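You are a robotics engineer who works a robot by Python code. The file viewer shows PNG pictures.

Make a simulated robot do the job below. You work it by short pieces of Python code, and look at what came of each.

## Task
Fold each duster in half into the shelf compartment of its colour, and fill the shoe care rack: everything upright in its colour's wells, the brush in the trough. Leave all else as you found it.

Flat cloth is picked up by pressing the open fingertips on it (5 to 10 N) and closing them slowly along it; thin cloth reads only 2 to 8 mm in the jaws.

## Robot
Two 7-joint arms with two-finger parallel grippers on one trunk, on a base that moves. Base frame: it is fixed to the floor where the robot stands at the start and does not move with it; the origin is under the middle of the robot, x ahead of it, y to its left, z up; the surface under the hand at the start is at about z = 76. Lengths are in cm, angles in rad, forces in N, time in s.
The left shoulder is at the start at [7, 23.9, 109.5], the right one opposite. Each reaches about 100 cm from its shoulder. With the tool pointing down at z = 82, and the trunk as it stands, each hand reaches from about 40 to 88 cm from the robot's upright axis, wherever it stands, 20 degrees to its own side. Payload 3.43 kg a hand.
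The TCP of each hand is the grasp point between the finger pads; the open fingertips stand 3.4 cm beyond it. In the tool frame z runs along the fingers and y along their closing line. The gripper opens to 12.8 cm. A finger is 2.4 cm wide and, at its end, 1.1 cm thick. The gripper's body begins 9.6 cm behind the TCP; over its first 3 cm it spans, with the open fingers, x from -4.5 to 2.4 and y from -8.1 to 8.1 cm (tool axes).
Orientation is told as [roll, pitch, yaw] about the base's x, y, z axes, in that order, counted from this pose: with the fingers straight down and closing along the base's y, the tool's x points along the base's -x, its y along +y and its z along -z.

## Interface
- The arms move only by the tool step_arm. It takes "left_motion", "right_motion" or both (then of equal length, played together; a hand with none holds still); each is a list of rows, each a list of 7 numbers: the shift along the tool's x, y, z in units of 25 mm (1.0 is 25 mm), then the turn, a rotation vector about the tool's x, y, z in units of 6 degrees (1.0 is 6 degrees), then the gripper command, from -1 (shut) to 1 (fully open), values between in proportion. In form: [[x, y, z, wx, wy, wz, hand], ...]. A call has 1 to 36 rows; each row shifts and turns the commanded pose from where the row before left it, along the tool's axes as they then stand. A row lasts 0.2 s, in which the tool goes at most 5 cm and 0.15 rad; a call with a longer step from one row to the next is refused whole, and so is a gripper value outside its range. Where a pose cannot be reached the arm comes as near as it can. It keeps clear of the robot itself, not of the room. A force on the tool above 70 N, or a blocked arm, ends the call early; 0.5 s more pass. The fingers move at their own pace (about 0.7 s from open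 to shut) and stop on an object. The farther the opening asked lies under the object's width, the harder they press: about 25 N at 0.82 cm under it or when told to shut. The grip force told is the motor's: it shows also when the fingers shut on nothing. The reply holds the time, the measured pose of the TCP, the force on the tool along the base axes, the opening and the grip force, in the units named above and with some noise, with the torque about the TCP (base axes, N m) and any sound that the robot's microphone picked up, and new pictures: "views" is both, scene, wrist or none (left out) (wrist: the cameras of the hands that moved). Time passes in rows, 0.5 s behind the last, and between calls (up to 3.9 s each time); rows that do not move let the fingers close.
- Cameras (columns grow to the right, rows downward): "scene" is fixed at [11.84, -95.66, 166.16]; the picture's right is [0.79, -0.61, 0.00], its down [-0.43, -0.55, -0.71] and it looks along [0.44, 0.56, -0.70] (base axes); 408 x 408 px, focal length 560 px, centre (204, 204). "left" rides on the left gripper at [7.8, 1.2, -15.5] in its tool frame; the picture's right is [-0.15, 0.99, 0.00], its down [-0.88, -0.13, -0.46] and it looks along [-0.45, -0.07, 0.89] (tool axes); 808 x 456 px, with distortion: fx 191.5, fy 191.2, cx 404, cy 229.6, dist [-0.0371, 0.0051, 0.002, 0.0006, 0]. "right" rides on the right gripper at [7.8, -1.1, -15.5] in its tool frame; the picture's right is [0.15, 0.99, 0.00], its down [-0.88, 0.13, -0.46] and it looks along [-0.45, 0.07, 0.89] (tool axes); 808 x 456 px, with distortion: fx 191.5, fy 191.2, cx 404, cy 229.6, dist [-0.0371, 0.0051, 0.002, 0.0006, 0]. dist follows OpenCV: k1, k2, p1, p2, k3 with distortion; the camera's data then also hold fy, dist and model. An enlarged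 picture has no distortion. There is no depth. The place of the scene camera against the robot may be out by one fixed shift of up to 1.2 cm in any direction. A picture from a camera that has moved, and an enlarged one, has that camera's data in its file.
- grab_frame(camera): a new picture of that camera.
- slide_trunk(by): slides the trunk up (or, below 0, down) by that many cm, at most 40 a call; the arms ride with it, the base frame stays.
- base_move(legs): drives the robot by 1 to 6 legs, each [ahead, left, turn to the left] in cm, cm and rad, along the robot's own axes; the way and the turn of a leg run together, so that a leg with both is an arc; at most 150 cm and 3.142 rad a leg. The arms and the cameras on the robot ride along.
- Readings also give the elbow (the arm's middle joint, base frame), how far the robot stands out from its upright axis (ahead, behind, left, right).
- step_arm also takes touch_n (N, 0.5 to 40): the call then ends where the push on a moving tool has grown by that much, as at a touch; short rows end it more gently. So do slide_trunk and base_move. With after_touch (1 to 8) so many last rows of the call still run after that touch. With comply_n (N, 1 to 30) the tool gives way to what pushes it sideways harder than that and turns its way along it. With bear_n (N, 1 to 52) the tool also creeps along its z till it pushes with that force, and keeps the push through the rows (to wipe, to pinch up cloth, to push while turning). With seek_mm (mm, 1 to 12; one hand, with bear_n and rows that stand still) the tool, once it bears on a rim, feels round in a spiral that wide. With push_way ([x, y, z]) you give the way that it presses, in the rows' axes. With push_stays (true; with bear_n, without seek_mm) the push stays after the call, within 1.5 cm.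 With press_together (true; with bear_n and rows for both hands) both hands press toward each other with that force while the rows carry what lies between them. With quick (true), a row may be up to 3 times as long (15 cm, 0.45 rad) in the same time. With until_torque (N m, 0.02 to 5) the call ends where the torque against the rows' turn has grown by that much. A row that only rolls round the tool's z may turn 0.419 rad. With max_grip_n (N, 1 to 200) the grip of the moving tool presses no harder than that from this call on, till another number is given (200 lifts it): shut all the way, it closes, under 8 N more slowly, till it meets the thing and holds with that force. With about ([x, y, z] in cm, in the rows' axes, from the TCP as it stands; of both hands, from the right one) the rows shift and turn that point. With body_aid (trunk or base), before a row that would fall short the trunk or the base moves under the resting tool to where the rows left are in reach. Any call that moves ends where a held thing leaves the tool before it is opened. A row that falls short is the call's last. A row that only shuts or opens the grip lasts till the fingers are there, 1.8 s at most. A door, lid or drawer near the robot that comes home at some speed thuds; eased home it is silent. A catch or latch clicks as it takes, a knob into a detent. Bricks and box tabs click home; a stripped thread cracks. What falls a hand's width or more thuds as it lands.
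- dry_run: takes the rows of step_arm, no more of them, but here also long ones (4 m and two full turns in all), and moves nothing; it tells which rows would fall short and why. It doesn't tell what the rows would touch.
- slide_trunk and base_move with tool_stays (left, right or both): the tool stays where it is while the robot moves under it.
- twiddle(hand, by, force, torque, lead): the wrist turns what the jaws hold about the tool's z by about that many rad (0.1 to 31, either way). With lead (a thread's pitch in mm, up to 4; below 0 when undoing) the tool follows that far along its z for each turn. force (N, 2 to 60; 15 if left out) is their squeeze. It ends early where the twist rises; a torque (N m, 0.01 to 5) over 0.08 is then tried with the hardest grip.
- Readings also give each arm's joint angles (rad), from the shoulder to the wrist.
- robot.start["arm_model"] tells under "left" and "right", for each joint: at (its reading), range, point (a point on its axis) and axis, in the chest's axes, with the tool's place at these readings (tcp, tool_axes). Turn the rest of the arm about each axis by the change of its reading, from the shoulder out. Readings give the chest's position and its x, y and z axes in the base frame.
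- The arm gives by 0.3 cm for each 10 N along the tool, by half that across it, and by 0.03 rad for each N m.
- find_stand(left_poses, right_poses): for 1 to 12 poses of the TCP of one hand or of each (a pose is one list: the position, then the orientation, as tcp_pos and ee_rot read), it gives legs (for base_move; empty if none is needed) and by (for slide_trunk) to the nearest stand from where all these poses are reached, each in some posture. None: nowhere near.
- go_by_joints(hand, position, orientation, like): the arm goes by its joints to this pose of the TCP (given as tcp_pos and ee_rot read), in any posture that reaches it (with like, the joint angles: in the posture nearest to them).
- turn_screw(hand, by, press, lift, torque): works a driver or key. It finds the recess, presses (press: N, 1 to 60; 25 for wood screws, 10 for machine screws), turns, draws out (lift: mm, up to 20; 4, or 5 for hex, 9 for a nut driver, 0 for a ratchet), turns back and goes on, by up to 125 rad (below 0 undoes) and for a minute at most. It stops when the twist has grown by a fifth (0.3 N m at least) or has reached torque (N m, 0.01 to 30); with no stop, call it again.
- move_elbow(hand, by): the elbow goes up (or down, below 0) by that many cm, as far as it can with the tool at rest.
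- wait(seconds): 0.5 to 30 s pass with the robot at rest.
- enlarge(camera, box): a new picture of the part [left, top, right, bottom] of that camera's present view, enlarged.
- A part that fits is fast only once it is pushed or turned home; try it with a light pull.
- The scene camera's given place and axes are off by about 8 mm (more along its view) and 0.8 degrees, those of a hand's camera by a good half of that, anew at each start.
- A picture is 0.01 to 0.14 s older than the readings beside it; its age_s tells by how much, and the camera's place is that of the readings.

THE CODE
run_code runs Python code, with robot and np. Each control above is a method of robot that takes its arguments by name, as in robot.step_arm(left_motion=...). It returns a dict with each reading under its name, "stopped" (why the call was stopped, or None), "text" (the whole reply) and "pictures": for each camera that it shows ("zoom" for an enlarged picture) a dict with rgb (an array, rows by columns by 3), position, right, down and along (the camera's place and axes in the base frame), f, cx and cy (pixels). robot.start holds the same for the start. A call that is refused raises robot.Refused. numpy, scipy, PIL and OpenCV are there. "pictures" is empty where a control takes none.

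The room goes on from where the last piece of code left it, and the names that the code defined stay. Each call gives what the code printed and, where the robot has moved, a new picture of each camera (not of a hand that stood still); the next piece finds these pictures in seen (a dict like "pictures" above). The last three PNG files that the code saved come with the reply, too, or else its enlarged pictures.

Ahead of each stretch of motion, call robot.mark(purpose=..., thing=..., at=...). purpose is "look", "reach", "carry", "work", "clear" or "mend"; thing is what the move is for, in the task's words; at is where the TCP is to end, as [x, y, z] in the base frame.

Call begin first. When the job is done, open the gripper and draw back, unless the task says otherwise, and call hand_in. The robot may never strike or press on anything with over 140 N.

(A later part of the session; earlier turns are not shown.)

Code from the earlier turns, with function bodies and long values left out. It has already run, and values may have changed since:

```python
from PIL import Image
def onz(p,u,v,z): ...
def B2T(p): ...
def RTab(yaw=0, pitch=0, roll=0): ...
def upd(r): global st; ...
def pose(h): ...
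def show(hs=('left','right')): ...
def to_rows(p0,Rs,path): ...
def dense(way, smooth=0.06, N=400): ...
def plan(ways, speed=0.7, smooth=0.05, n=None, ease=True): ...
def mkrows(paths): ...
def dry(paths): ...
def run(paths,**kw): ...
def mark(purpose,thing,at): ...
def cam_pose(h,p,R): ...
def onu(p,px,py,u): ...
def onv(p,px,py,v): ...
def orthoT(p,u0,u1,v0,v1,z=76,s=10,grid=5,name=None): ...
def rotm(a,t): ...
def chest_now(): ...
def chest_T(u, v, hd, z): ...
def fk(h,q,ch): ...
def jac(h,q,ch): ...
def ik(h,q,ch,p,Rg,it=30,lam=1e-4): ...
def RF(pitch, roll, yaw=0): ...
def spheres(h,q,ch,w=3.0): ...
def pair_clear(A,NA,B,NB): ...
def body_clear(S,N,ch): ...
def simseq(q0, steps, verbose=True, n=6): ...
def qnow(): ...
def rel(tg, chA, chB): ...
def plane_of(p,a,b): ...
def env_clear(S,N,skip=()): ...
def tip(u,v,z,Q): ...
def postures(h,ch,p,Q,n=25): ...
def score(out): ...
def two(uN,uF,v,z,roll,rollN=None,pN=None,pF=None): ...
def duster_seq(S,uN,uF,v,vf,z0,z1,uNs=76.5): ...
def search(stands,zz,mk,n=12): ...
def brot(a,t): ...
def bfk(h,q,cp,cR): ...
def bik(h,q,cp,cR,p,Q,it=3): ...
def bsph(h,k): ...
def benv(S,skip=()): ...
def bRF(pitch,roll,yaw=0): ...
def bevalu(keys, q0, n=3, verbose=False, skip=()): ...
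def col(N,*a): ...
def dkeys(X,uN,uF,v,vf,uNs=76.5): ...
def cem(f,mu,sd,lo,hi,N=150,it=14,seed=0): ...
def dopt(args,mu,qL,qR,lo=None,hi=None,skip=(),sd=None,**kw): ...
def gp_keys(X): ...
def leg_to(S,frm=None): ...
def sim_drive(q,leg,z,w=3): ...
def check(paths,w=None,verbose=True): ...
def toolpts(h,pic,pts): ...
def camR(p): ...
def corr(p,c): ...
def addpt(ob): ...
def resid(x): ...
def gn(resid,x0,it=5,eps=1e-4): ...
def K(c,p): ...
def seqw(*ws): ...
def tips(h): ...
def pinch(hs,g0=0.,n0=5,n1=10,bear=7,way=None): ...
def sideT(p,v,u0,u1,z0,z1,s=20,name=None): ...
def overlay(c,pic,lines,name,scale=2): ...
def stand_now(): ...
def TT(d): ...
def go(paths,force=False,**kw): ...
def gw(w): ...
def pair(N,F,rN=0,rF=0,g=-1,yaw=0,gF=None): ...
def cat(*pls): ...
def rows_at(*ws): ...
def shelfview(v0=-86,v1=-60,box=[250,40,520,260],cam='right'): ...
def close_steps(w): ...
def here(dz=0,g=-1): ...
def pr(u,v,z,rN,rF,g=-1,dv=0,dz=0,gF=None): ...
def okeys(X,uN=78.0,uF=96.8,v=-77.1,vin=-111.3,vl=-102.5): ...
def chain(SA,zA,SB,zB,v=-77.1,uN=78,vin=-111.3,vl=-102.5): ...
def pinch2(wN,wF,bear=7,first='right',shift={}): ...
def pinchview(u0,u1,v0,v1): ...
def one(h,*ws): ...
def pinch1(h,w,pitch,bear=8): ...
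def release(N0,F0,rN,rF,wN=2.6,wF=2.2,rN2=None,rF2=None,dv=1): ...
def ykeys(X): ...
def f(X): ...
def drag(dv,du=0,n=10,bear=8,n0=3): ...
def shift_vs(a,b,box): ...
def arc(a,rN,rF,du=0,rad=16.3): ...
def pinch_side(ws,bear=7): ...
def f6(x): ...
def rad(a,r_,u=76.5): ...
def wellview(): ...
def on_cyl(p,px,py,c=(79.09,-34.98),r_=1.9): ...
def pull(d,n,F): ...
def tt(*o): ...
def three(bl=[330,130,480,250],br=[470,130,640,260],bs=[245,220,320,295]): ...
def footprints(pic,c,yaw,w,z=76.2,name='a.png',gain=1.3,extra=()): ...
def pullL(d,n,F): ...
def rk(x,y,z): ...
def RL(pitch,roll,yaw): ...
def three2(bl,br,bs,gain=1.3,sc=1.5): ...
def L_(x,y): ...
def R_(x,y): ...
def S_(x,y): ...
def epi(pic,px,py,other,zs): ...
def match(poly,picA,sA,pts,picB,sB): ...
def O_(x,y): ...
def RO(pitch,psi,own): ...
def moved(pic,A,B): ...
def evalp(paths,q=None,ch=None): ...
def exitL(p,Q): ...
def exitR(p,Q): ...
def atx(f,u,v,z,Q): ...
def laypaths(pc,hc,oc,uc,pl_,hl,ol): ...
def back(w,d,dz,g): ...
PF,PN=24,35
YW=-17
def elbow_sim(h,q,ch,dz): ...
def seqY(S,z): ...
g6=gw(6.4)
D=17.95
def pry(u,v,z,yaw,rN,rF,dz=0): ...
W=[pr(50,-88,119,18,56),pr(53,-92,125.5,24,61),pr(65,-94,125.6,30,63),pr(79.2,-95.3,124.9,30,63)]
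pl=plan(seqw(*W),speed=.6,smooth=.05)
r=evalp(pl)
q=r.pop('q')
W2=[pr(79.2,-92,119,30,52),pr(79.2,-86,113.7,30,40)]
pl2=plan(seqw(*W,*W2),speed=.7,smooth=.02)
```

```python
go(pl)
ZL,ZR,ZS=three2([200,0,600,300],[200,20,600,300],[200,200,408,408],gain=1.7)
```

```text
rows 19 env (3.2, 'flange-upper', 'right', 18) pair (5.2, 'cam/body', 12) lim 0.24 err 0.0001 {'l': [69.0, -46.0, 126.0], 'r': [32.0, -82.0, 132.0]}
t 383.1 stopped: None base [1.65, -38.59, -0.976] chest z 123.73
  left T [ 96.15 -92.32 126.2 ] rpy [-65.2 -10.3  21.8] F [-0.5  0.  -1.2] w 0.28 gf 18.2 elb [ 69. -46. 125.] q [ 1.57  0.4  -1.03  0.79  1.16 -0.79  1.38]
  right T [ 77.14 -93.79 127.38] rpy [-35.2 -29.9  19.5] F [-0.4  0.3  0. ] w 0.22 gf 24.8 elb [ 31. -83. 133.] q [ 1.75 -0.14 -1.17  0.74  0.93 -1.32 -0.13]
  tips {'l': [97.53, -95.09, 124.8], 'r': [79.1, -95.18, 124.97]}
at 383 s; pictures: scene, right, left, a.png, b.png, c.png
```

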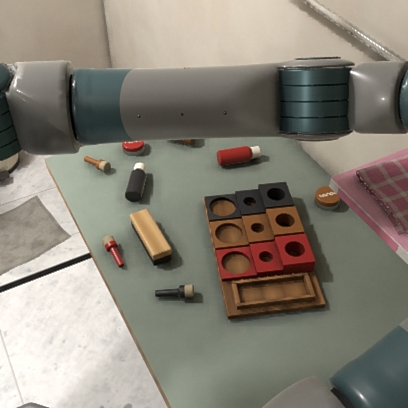

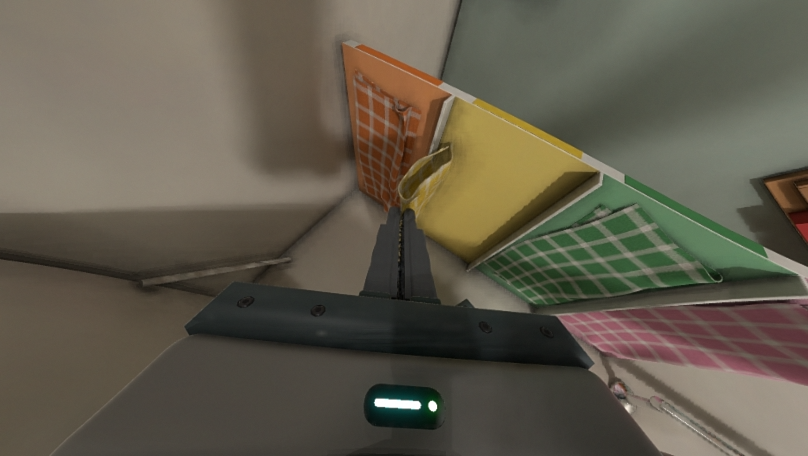

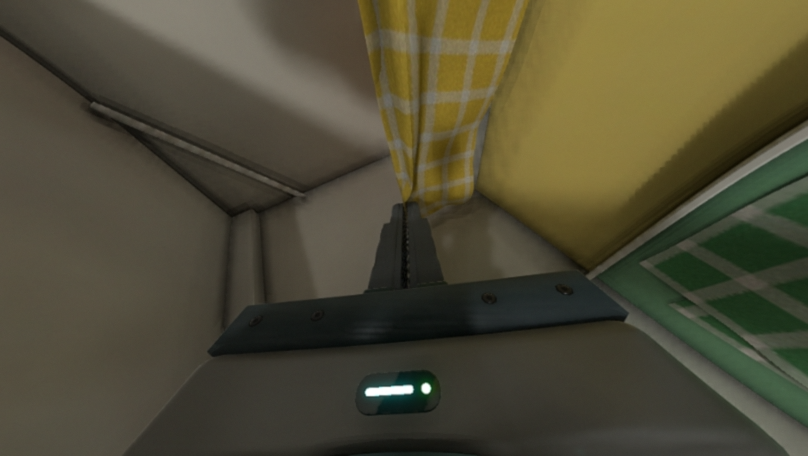

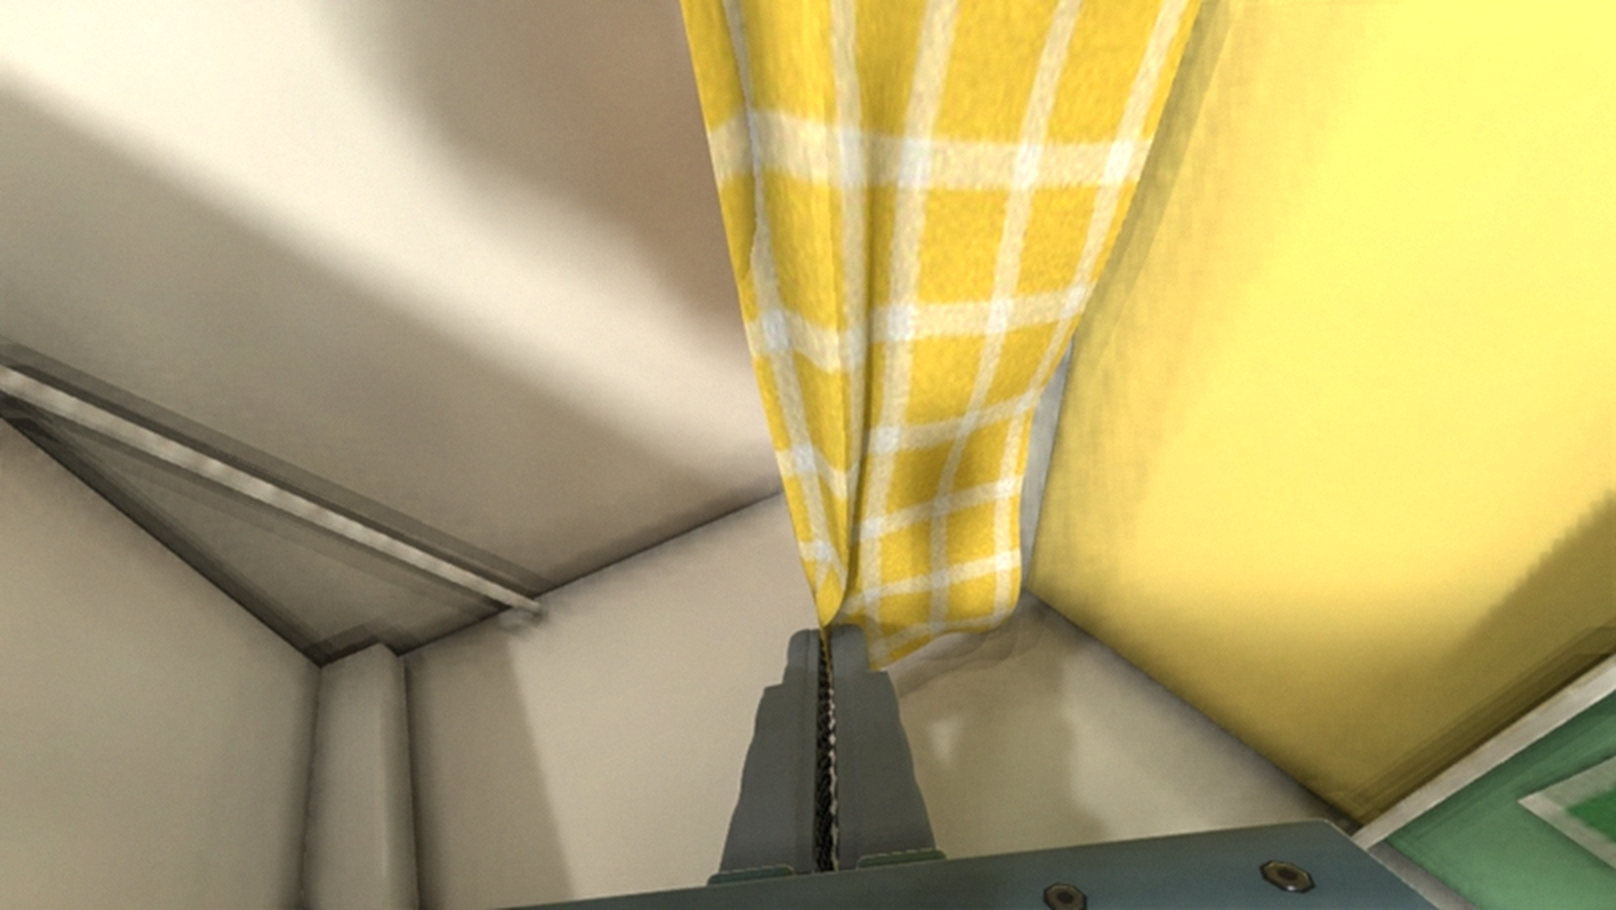

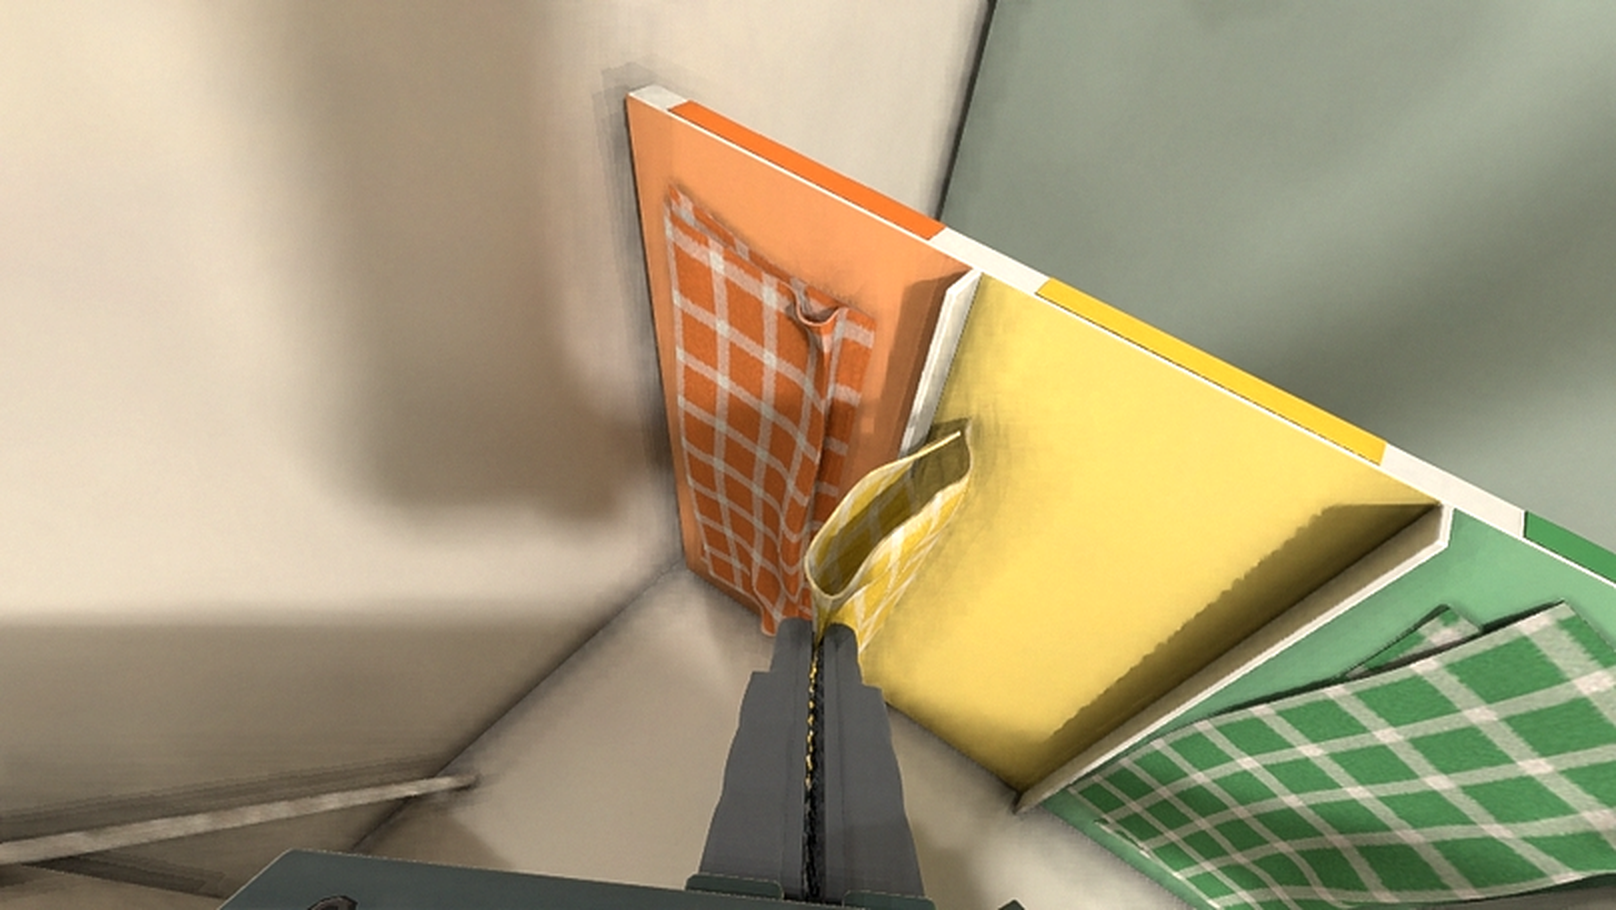

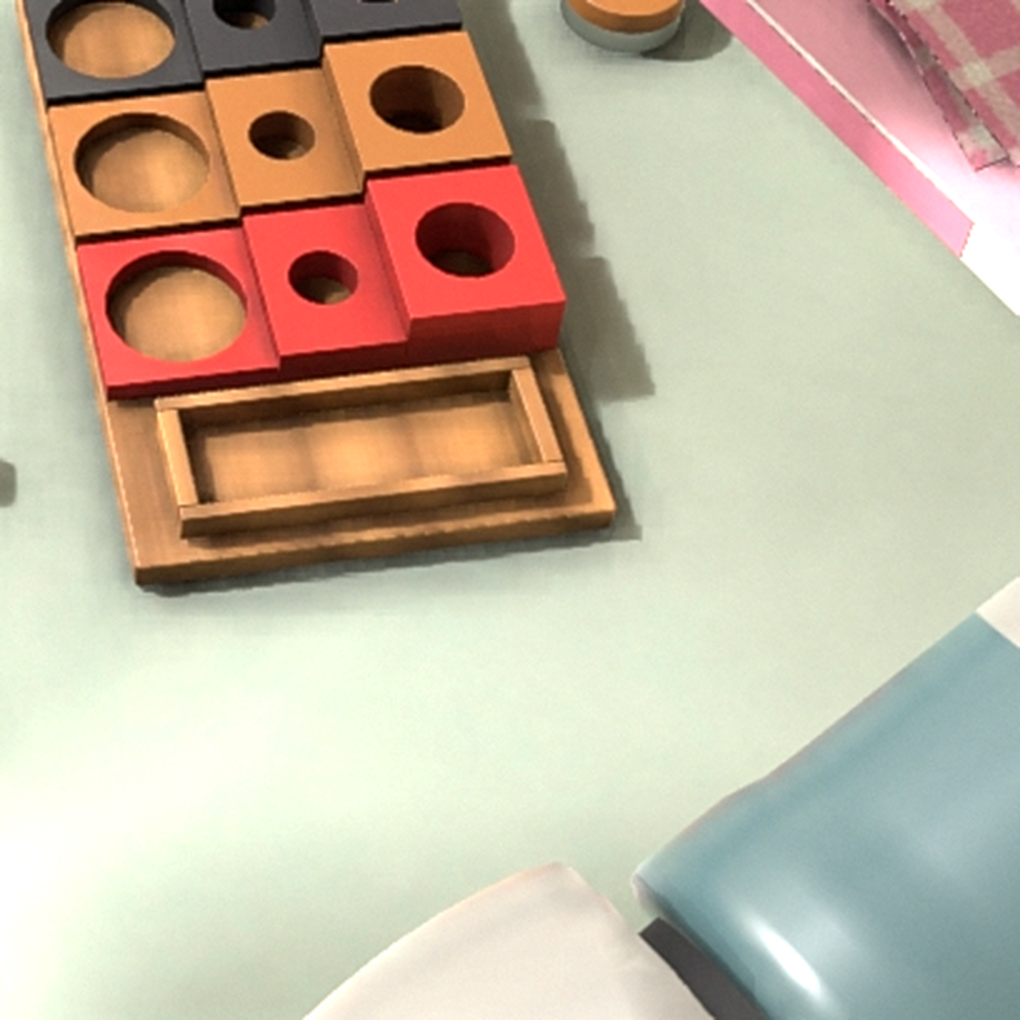

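```python
print([B2T(onz(ZR,965/2,425/2,z)).round(1) for z in(112.5,113.5,114.5)])
mark('carry','yellow duster',pr(79.2,-86,113.7,30,40)['right'][0])
W2=[pr(79.1,-95,123,30,61),pr(79.1,-92,119.8,30,54),pr(79.1,-88.5,116,30,46),pr(79.1,-85.8,113.8,30,40)]
go(plan(seqw(*W2),speed=.3,smooth=.04))
H=shelfview(-102,-76,[200,40,560,290])
```

```text
[array([ 77.7, -96.3, 112.5]), array([ 77. , -96.1, 113.5]), array([ 76.3, -95.8, 114.5])]
rows 13 env (3.6, 'flange-upper', 'right', 0) pair (3.9, 'cam/body', 12) lim 0.27 err 0.0002 {'l': [72.0, -41.0, 124.0], 'r': [32.0, -84.0, 125.0]}
t 386.8 stopped: None base [1.65, -38.59, -0.976] chest z 123.67
  left T [ 95.51 -83.83 116.41] rpy [-42.  -18.   16.2] F [-0.5  0.5  0.9] w 0.28 gf 18.1 elb [ 71. -40. 124.] q [ 1.55  0.53 -1.18  1.    1.13 -1.11  1.4 ]
  right T [ 76.97 -84.36 116.23] rpy [-35.  -29.4  19.3] F [-0.8  0.4  0.8] w 0.22 gf 24.6 elb [ 32. -84. 125.] q [ 1.59 -0.12 -1.29  1.09  0.8  -1.39  0.2 ]
  tips {'l': [96.89, -85.8, 114.01], 'r': [78.9, -85.74, 113.8]}
at 387 s; pictures: scene, right, left, a.png, b.png
```

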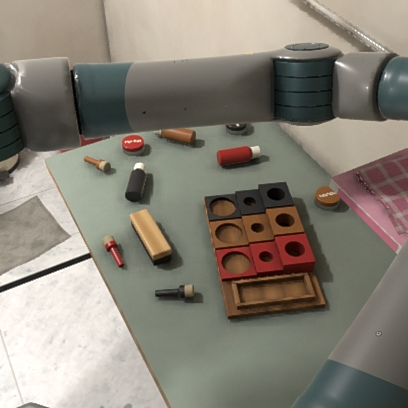

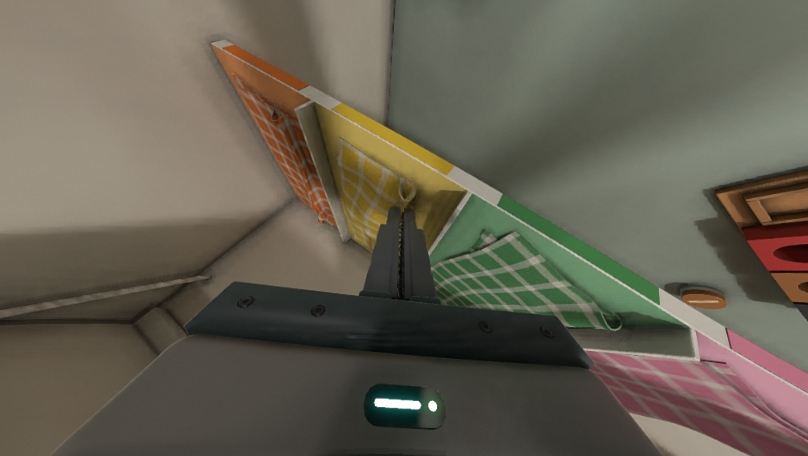

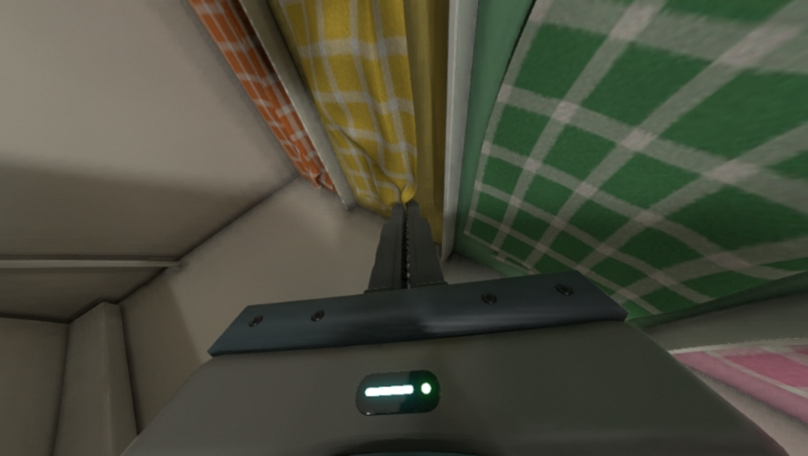

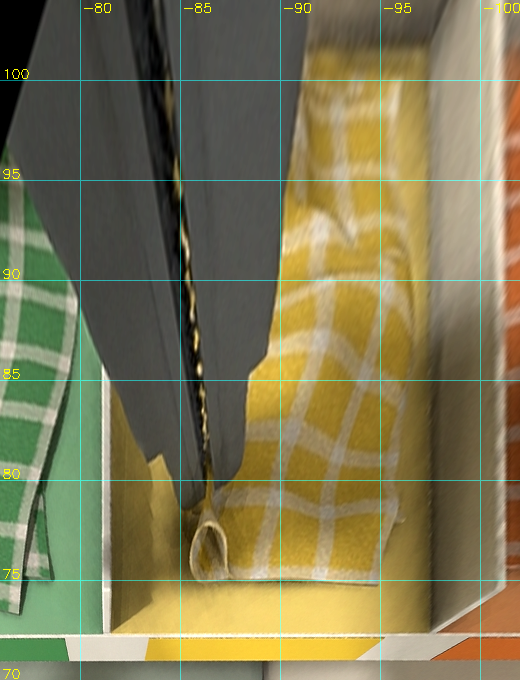

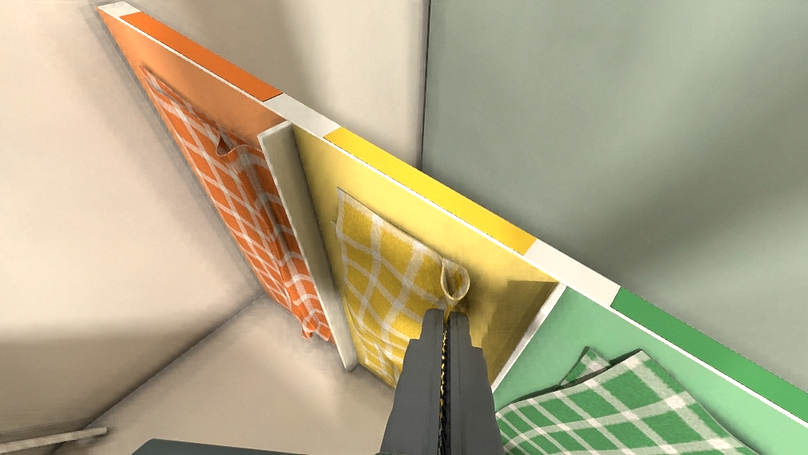

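```python
N1=np.array([79.0,-84.9,113.9]); F1=np.array([96.9,-85.0,114.0])
pl=plan(seqw(pair(N1,F1,36,44)),speed=.25)
rl_=release(N1,F1,36,44)
print(evalp(cat(pl,rl_))['env'])
mark('clear','yellow duster',tip(*(N1+[-5.7,2.9,5.3]),RF(PN,36))[0])
go(cat(pl,rl_))
H=shelfview(-102,-76,[200,40,560,290])
H2=robot.enlarge(camera='left',box=[240,0,560,260])['pictures']['zoom']
Image.fromarray(np.clip(orthoT(K('left',H2),70,104,-102,-76,z=112.3,s=20)*2.0,0,255).astype(np.uint8)).save('c.png')
```

```text
(4.2, 'body-shelf', 'left', 4)
rows 13 env (4.2, 'body-shelf', 'left', 4) pair (3.6, 'cam/body', 3) lim 0.27 err 0.0001 {'l': [74.0, -32.0, 122.0], 'r': [30.0, -86.0, 128.0]}
t 390.7 stopped: None base [1.65, -38.59, -0.976] chest z 123.64
  left T [ 89.72 -79.6  120.59] rpy [-54.8 -14.7  19.3] F [0.6 0.8 0.4] w 2.19 gf 0.0 elb [ 73. -31. 122.] q [ 1.48  0.75 -1.11  1.47  1.05 -1.05  1.71]
  right T [ 71.37 -80.43 121.29] rpy [-41.5 -27.7  22.5] F [-0.4 -0.5  0.3] w 2.59 gf 0.1 elb [ 29. -86. 128.] q [ 1.66 -0.05 -1.3   1.4   0.78 -1.6   0.33]
  tips {'l': [91.1, -82.06, 118.69], 'r': [73.33, -82.05, 119.04]}
at 391 s; pictures: scene, right, left, a.png, b.png, c.png
```

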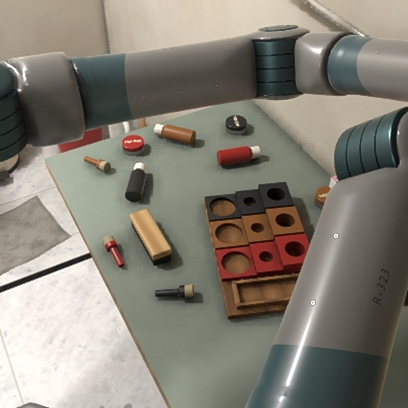

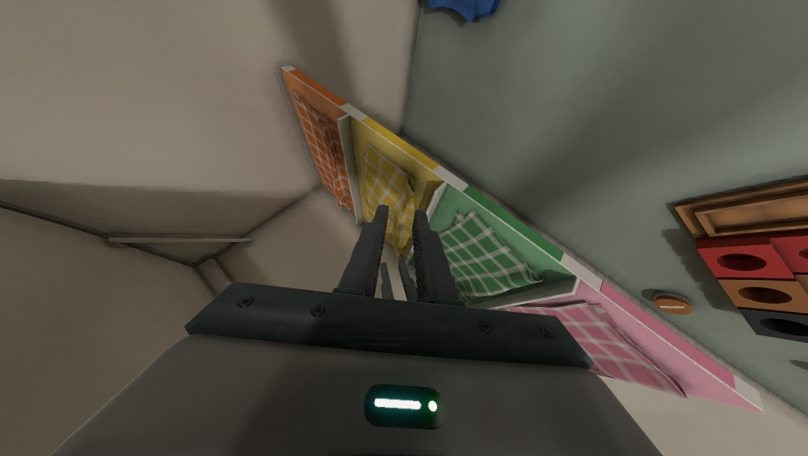

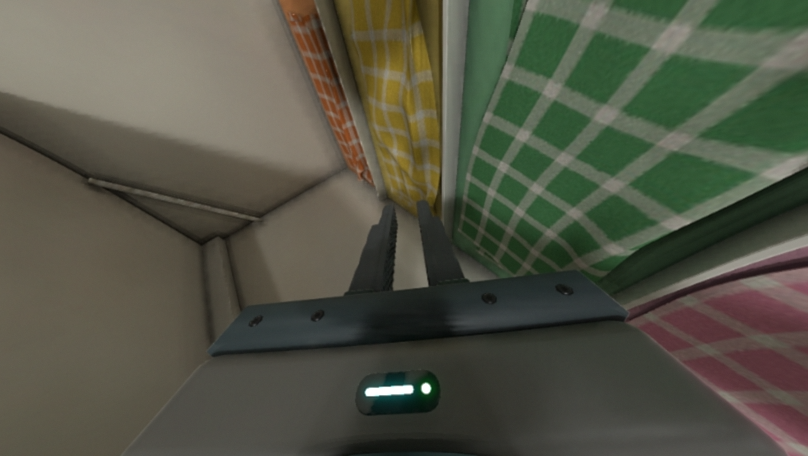

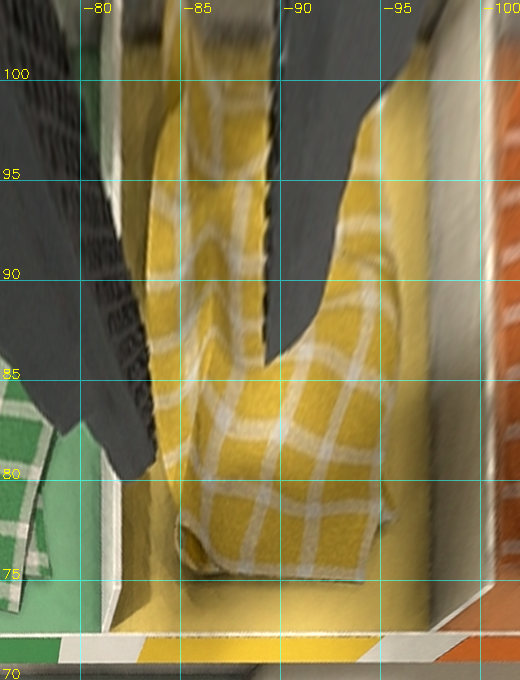

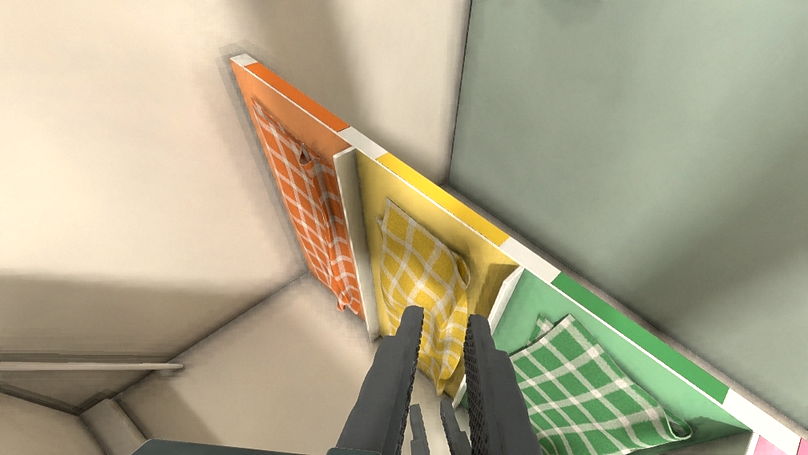

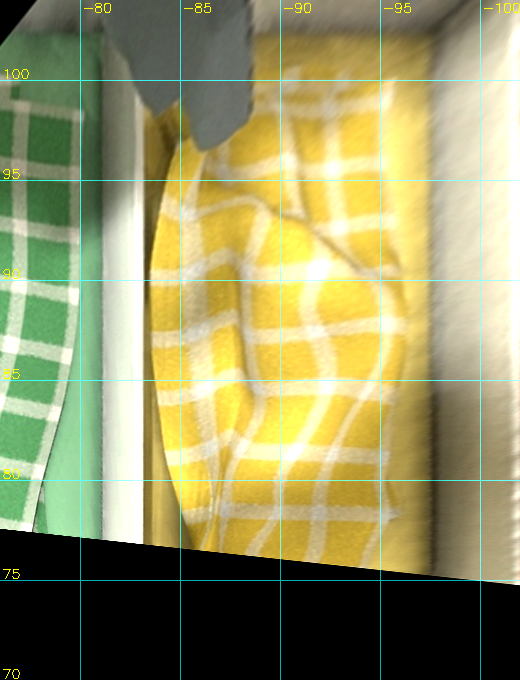

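```python
ZL,ZR,ZS=three2([340,100,480,235],[335,125,465,275],[300,140,408,300],gain=2.0)
```

```text
at 391 s; pictures: a.png, b.png, c.png
```

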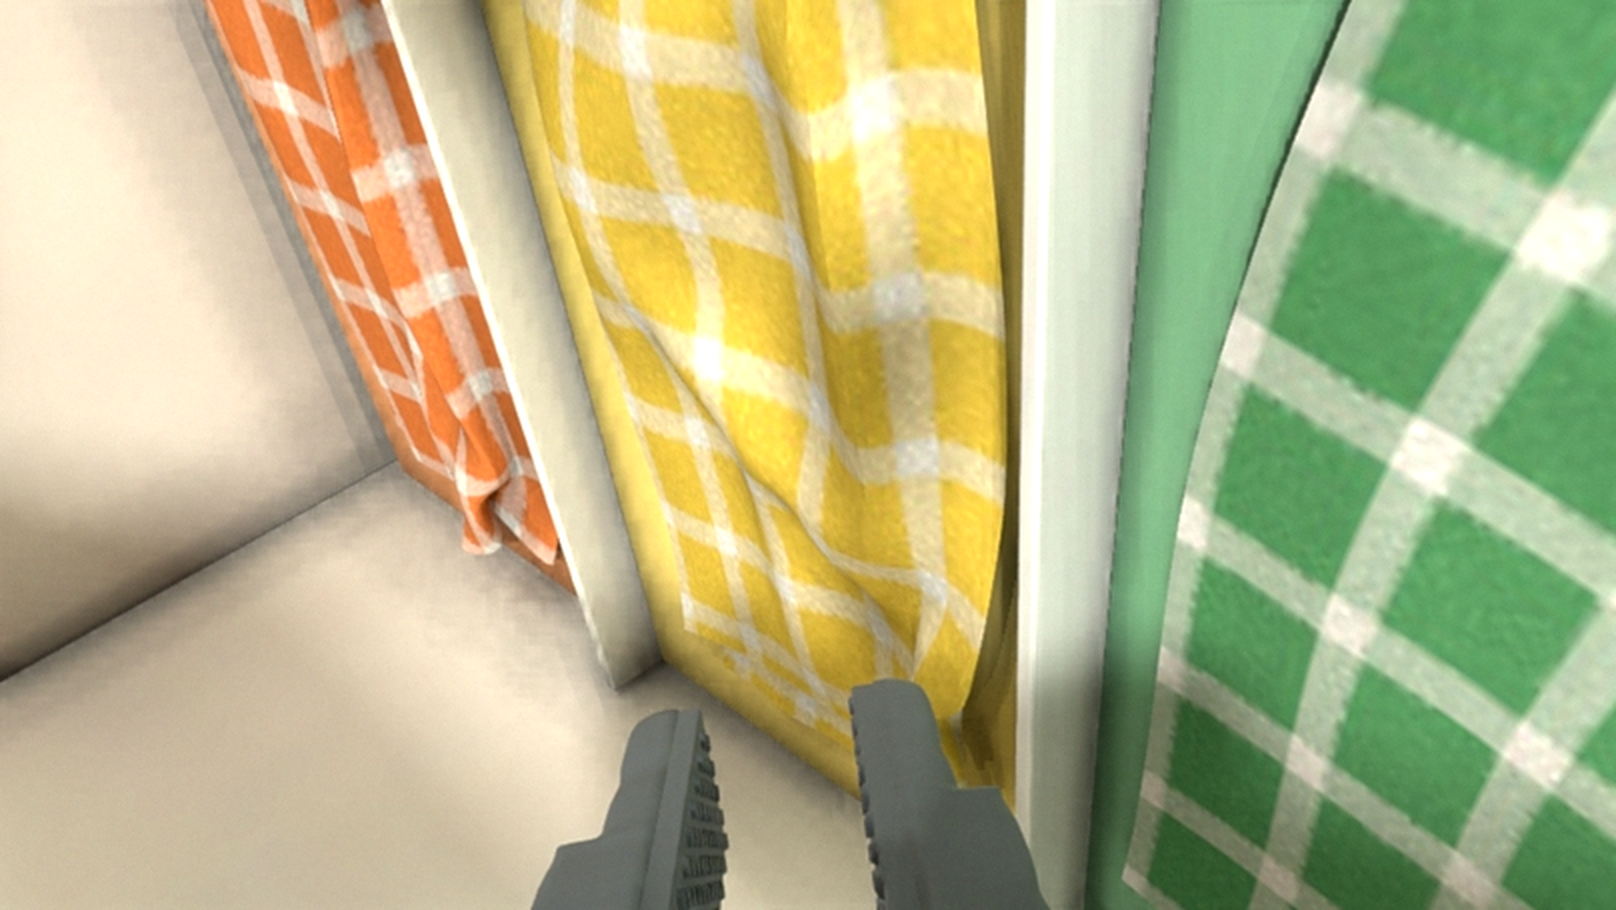

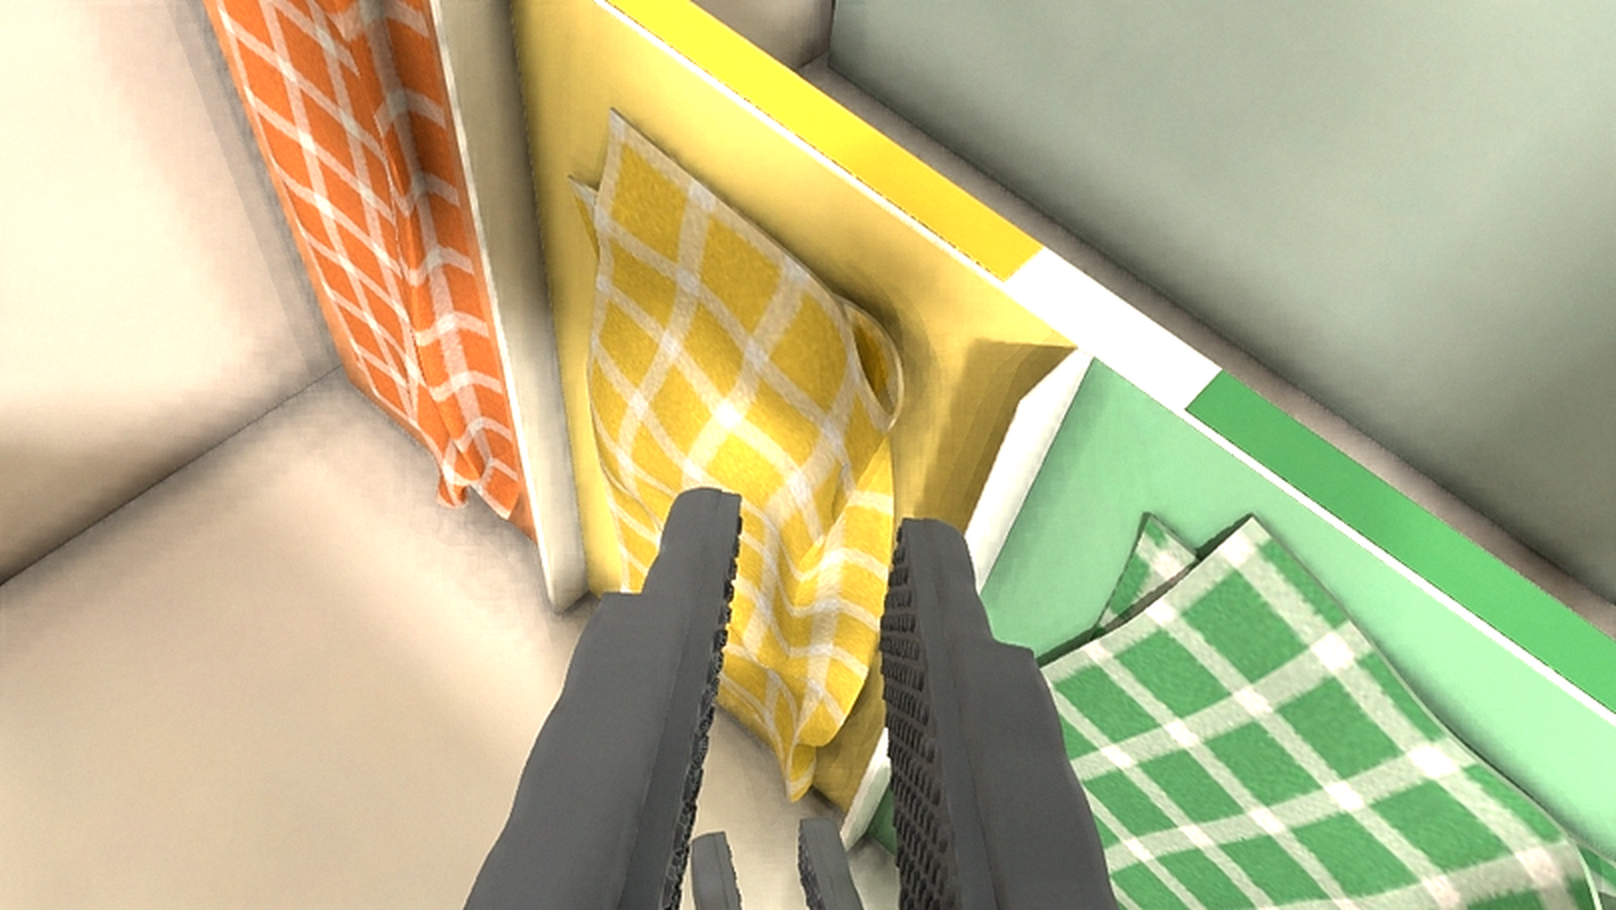

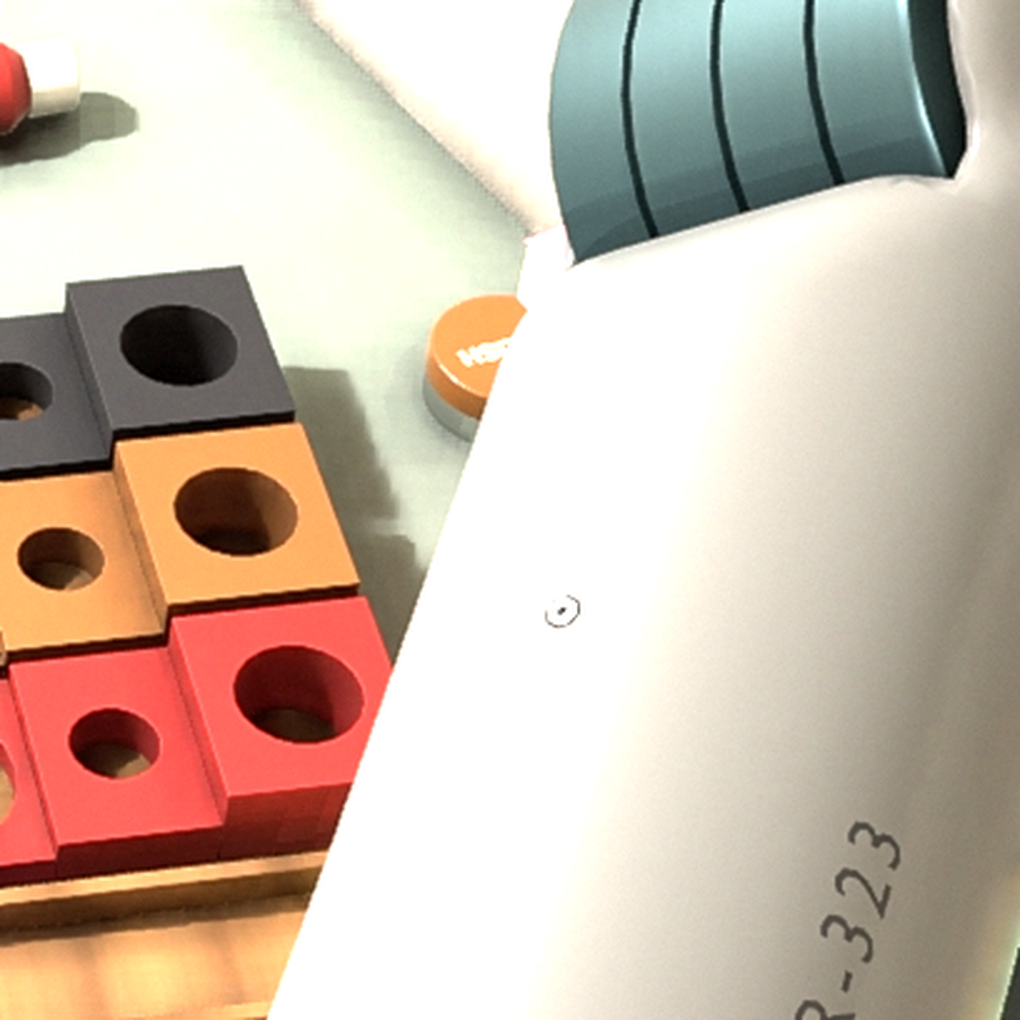

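```python
A_=K('left',robot.enlarge(camera='left',box=[420,150,680,310])['pictures']['zoom'])
B_=K('right',robot.enlarge(camera='right',box=[420,190,600,320])['pictures']['zoom'])
C_=K('left',robot.enlarge(camera='left',box=[430,0,808,300])['pictures']['zoom'])
br=lambda im,g=2.0: np.clip(im.astype(float)*g,0,255).astype(np.uint8)
Image.fromarray(np.hstack([br(orthoT(A_,70,104,-84,-62,112.1,26,2)),br(orthoT(B_,70,104,-84,-62,112.1,26,2))])).save('a.png')
Image.fromarray(br(A_['rgb'],2.2)).resize((1616,912),Image.LANCZOS).save('b.png')
Image.fromarray(np.hstack([br(orthoT(ZL,70,104,-100,-80,112.1,26,2)),br(orthoT(ZR,70,104,-100,-80,112.1,26,2))])).save('c.png')
```

```text
at 391 s; pictures: a.png, b.png, c.png
```

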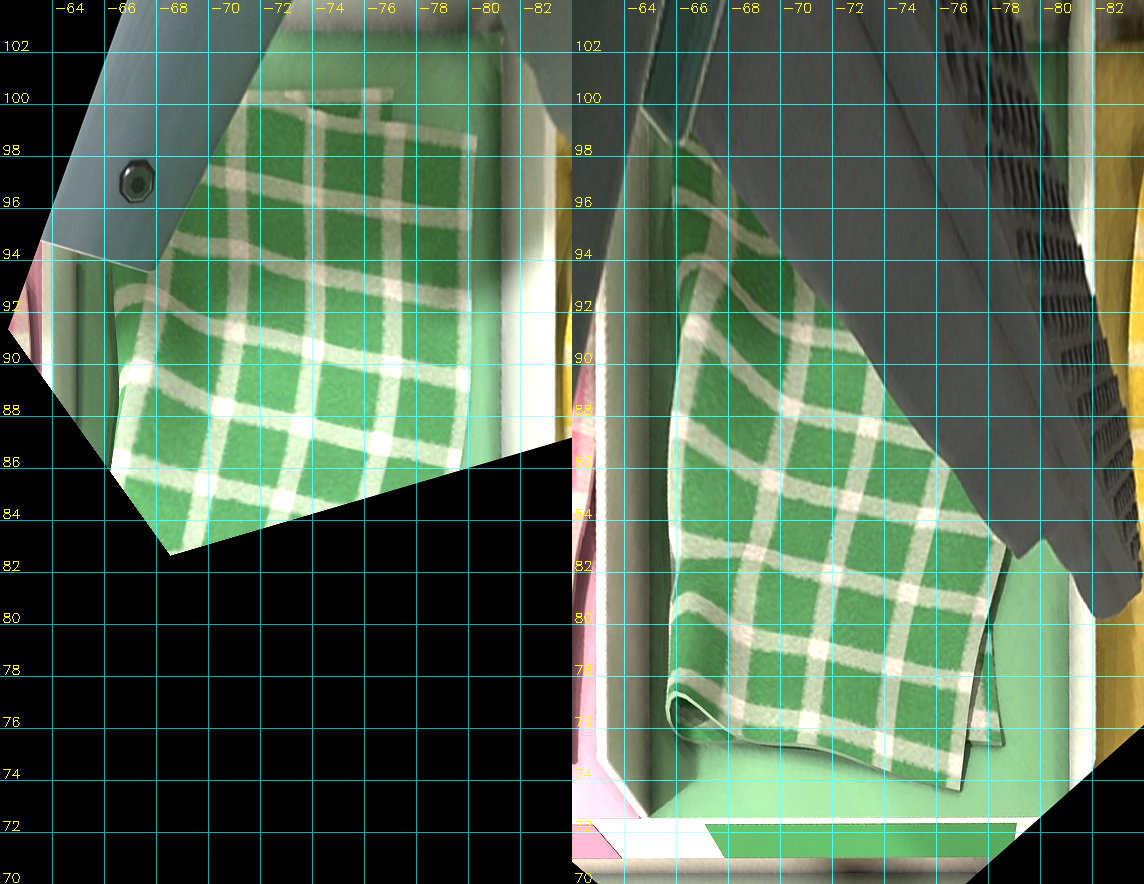

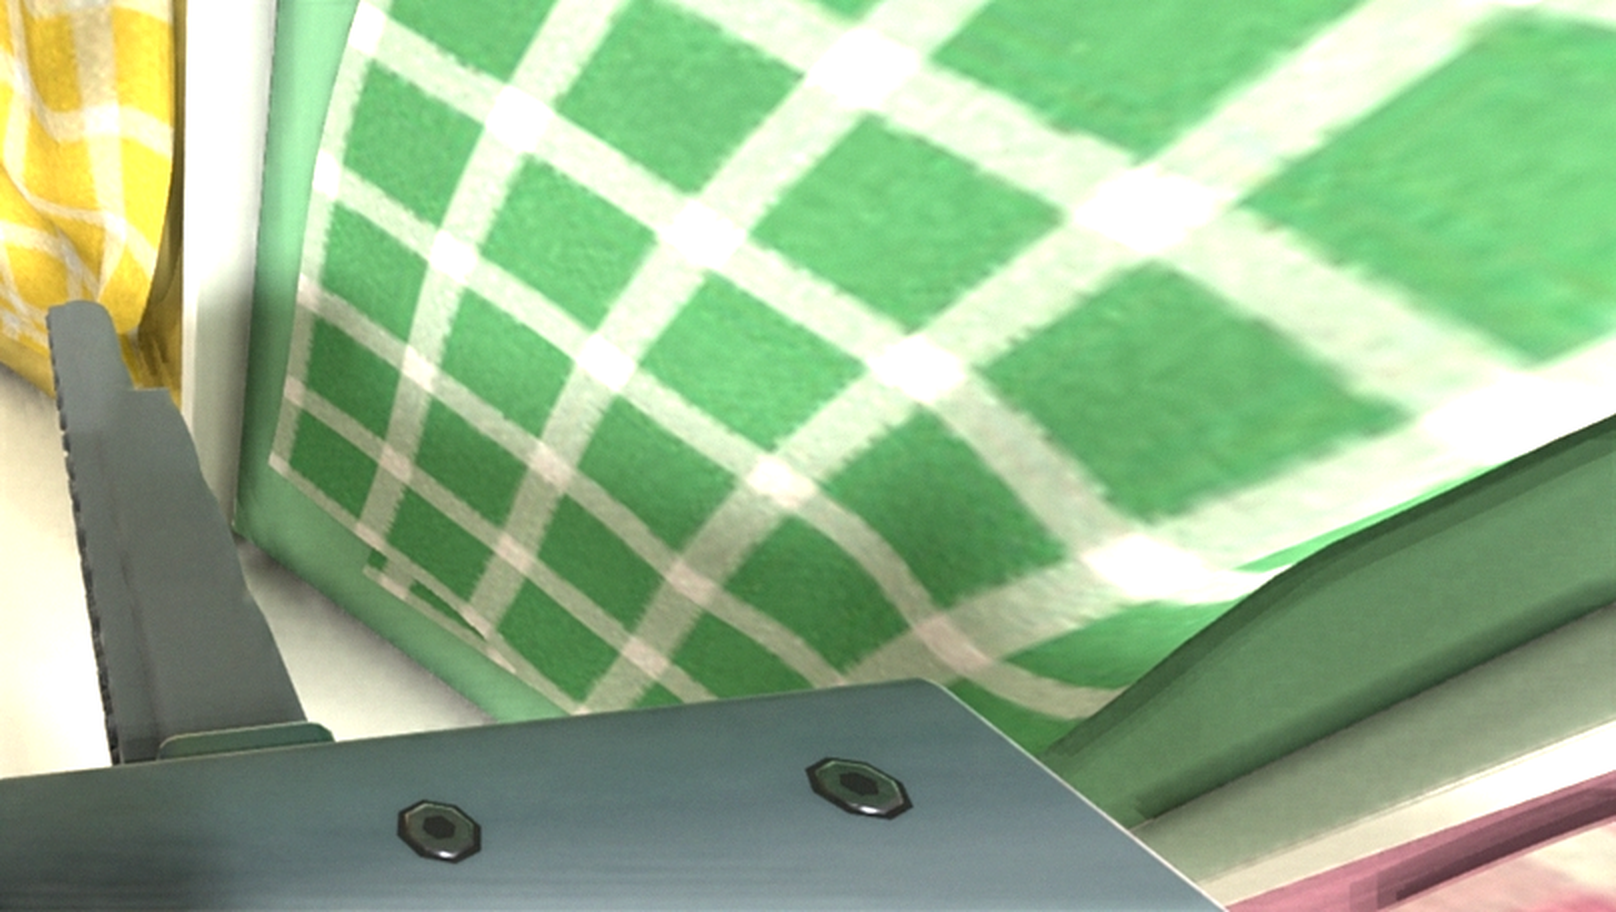

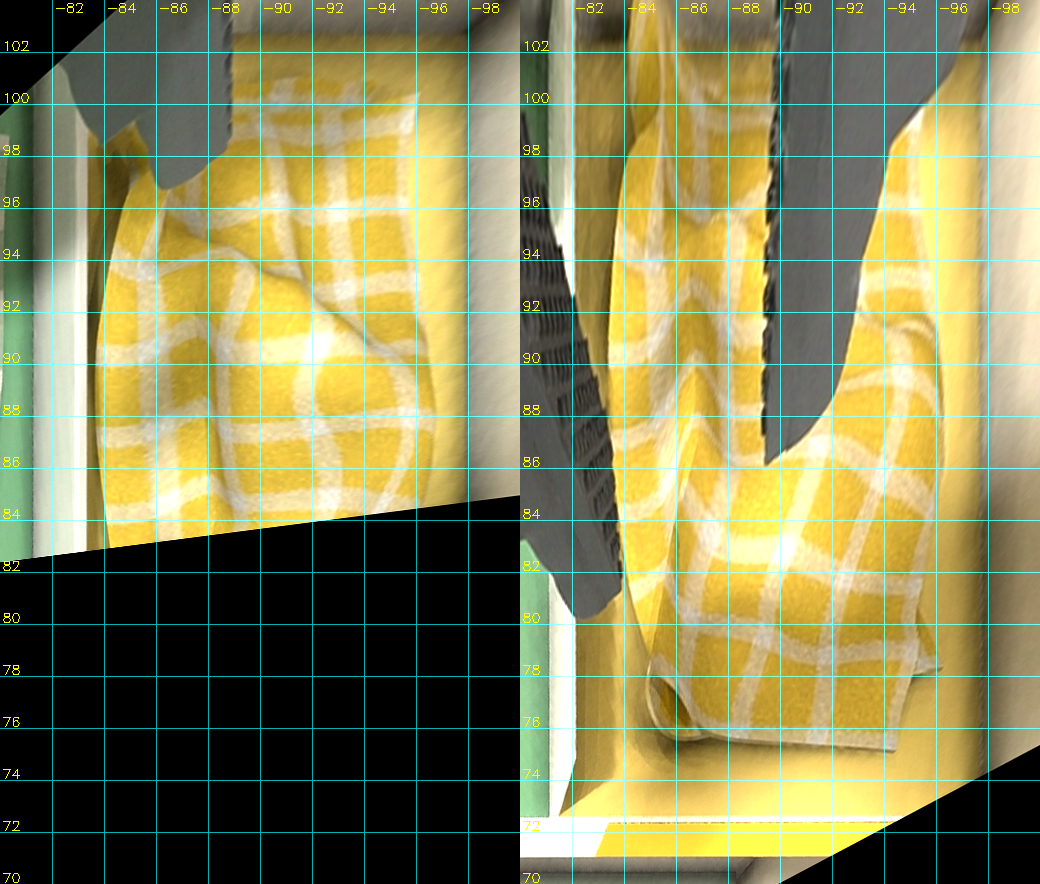

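```python
Qt=RF(33,-14)
def contact_tip(c,Q): # tips' centre for a contact at the near right corner of the shut fingertips
    return np.array(c,float)-B2T(Q@np.array([.95,-.9,-.1]))
cL=np.array([97.5,-79.5,112.1]); cR=np.array([78.9,-95.75,112.1])
tL=contact_tip(cL,Qt); tR=contact_tip(cR,Qt); print(tL,tR)
W=[{'left':(*tip(95.5,-79.5,117.5,RF(30,10)),gw(.5)),'right':(*tip(77,-91,118,RF(34,5)),gw(.5))},
   {'left':(*tip(*(tL+[0,0,1.2]),Qt),-1),'right':(*tip(*(tR+[0,0,1.2]),Qt),-1)}]
pl=plan(seqw(*W),speed=.55); r=evalp(pl); q=r.pop('q'); print(r,q)
Wd=[{'left':(*tip(*tL,Qt),-1),'right':(*tip(*tR,Qt),-1)},{'left':(*tip(*(tL+[1.7,1.5,0]),Qt),-1),'right':(*tip(*(tR+[-2.4,.7,0]),Qt),-1)}]
p2=plan(seqw(*W,*Wd),speed=.6,smooth=0); print(evalp(p2)['env'],robot.dry_run(**mkrows(p2))['text'])
```

```text
[ 98.35120094 -78.73161667 112.73839174] [ 79.75120094 -94.98161667 112.73839174]
{'env': (0.0, 'wrist-upper', 'left', 9), 'pair': (4.8, 'cam/body', 0), 'lim': np.float64(0.11), 'err': np.float64(0.048), 'q6': np.float64(1.07), 'dq': np.float64(0.33), 'body': 14} {'left': array([ 1.72865273,  0.02833462, -1.57311378,  0.1491306 ,  0.98443456,
       -1.52814394,  0.81487816]), 'right': array([ 1.61587954, -0.13204181, -0.92044776,  0.36957402,  1.35603126,
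       -1.36552127, -0.28077117])}
(0.0, 'wrist-upper', 'left', 8) left hand would fall short: row 14, 15 (row 14: the arm is stretched; short by 0.9 cm and 0.087 rad; no clear posture reaches the last pose from here; it does with the base 10.0 cm ahead and 0.0 to the left; it does with the tool turned by [-0.367, -0.244, -0.279] rad about the base axes; with body_aid the robot looks for a place from which the rows are in reach)
right hand would fall short: row 13, 14, 15 (row 13: the arm is stretched; short by 1.3 cm and 0.07 rad; no clear posture reaches the last pose from here; it does with the base 10.0 cm ahead and 0.0 to the left; it does with the tool turned by [-0.087, -0.506, -0.122] rad about the base axes; with body_aid the robot looks for a place from which the rows are in reach)
at 391 s; pictures: scene
```

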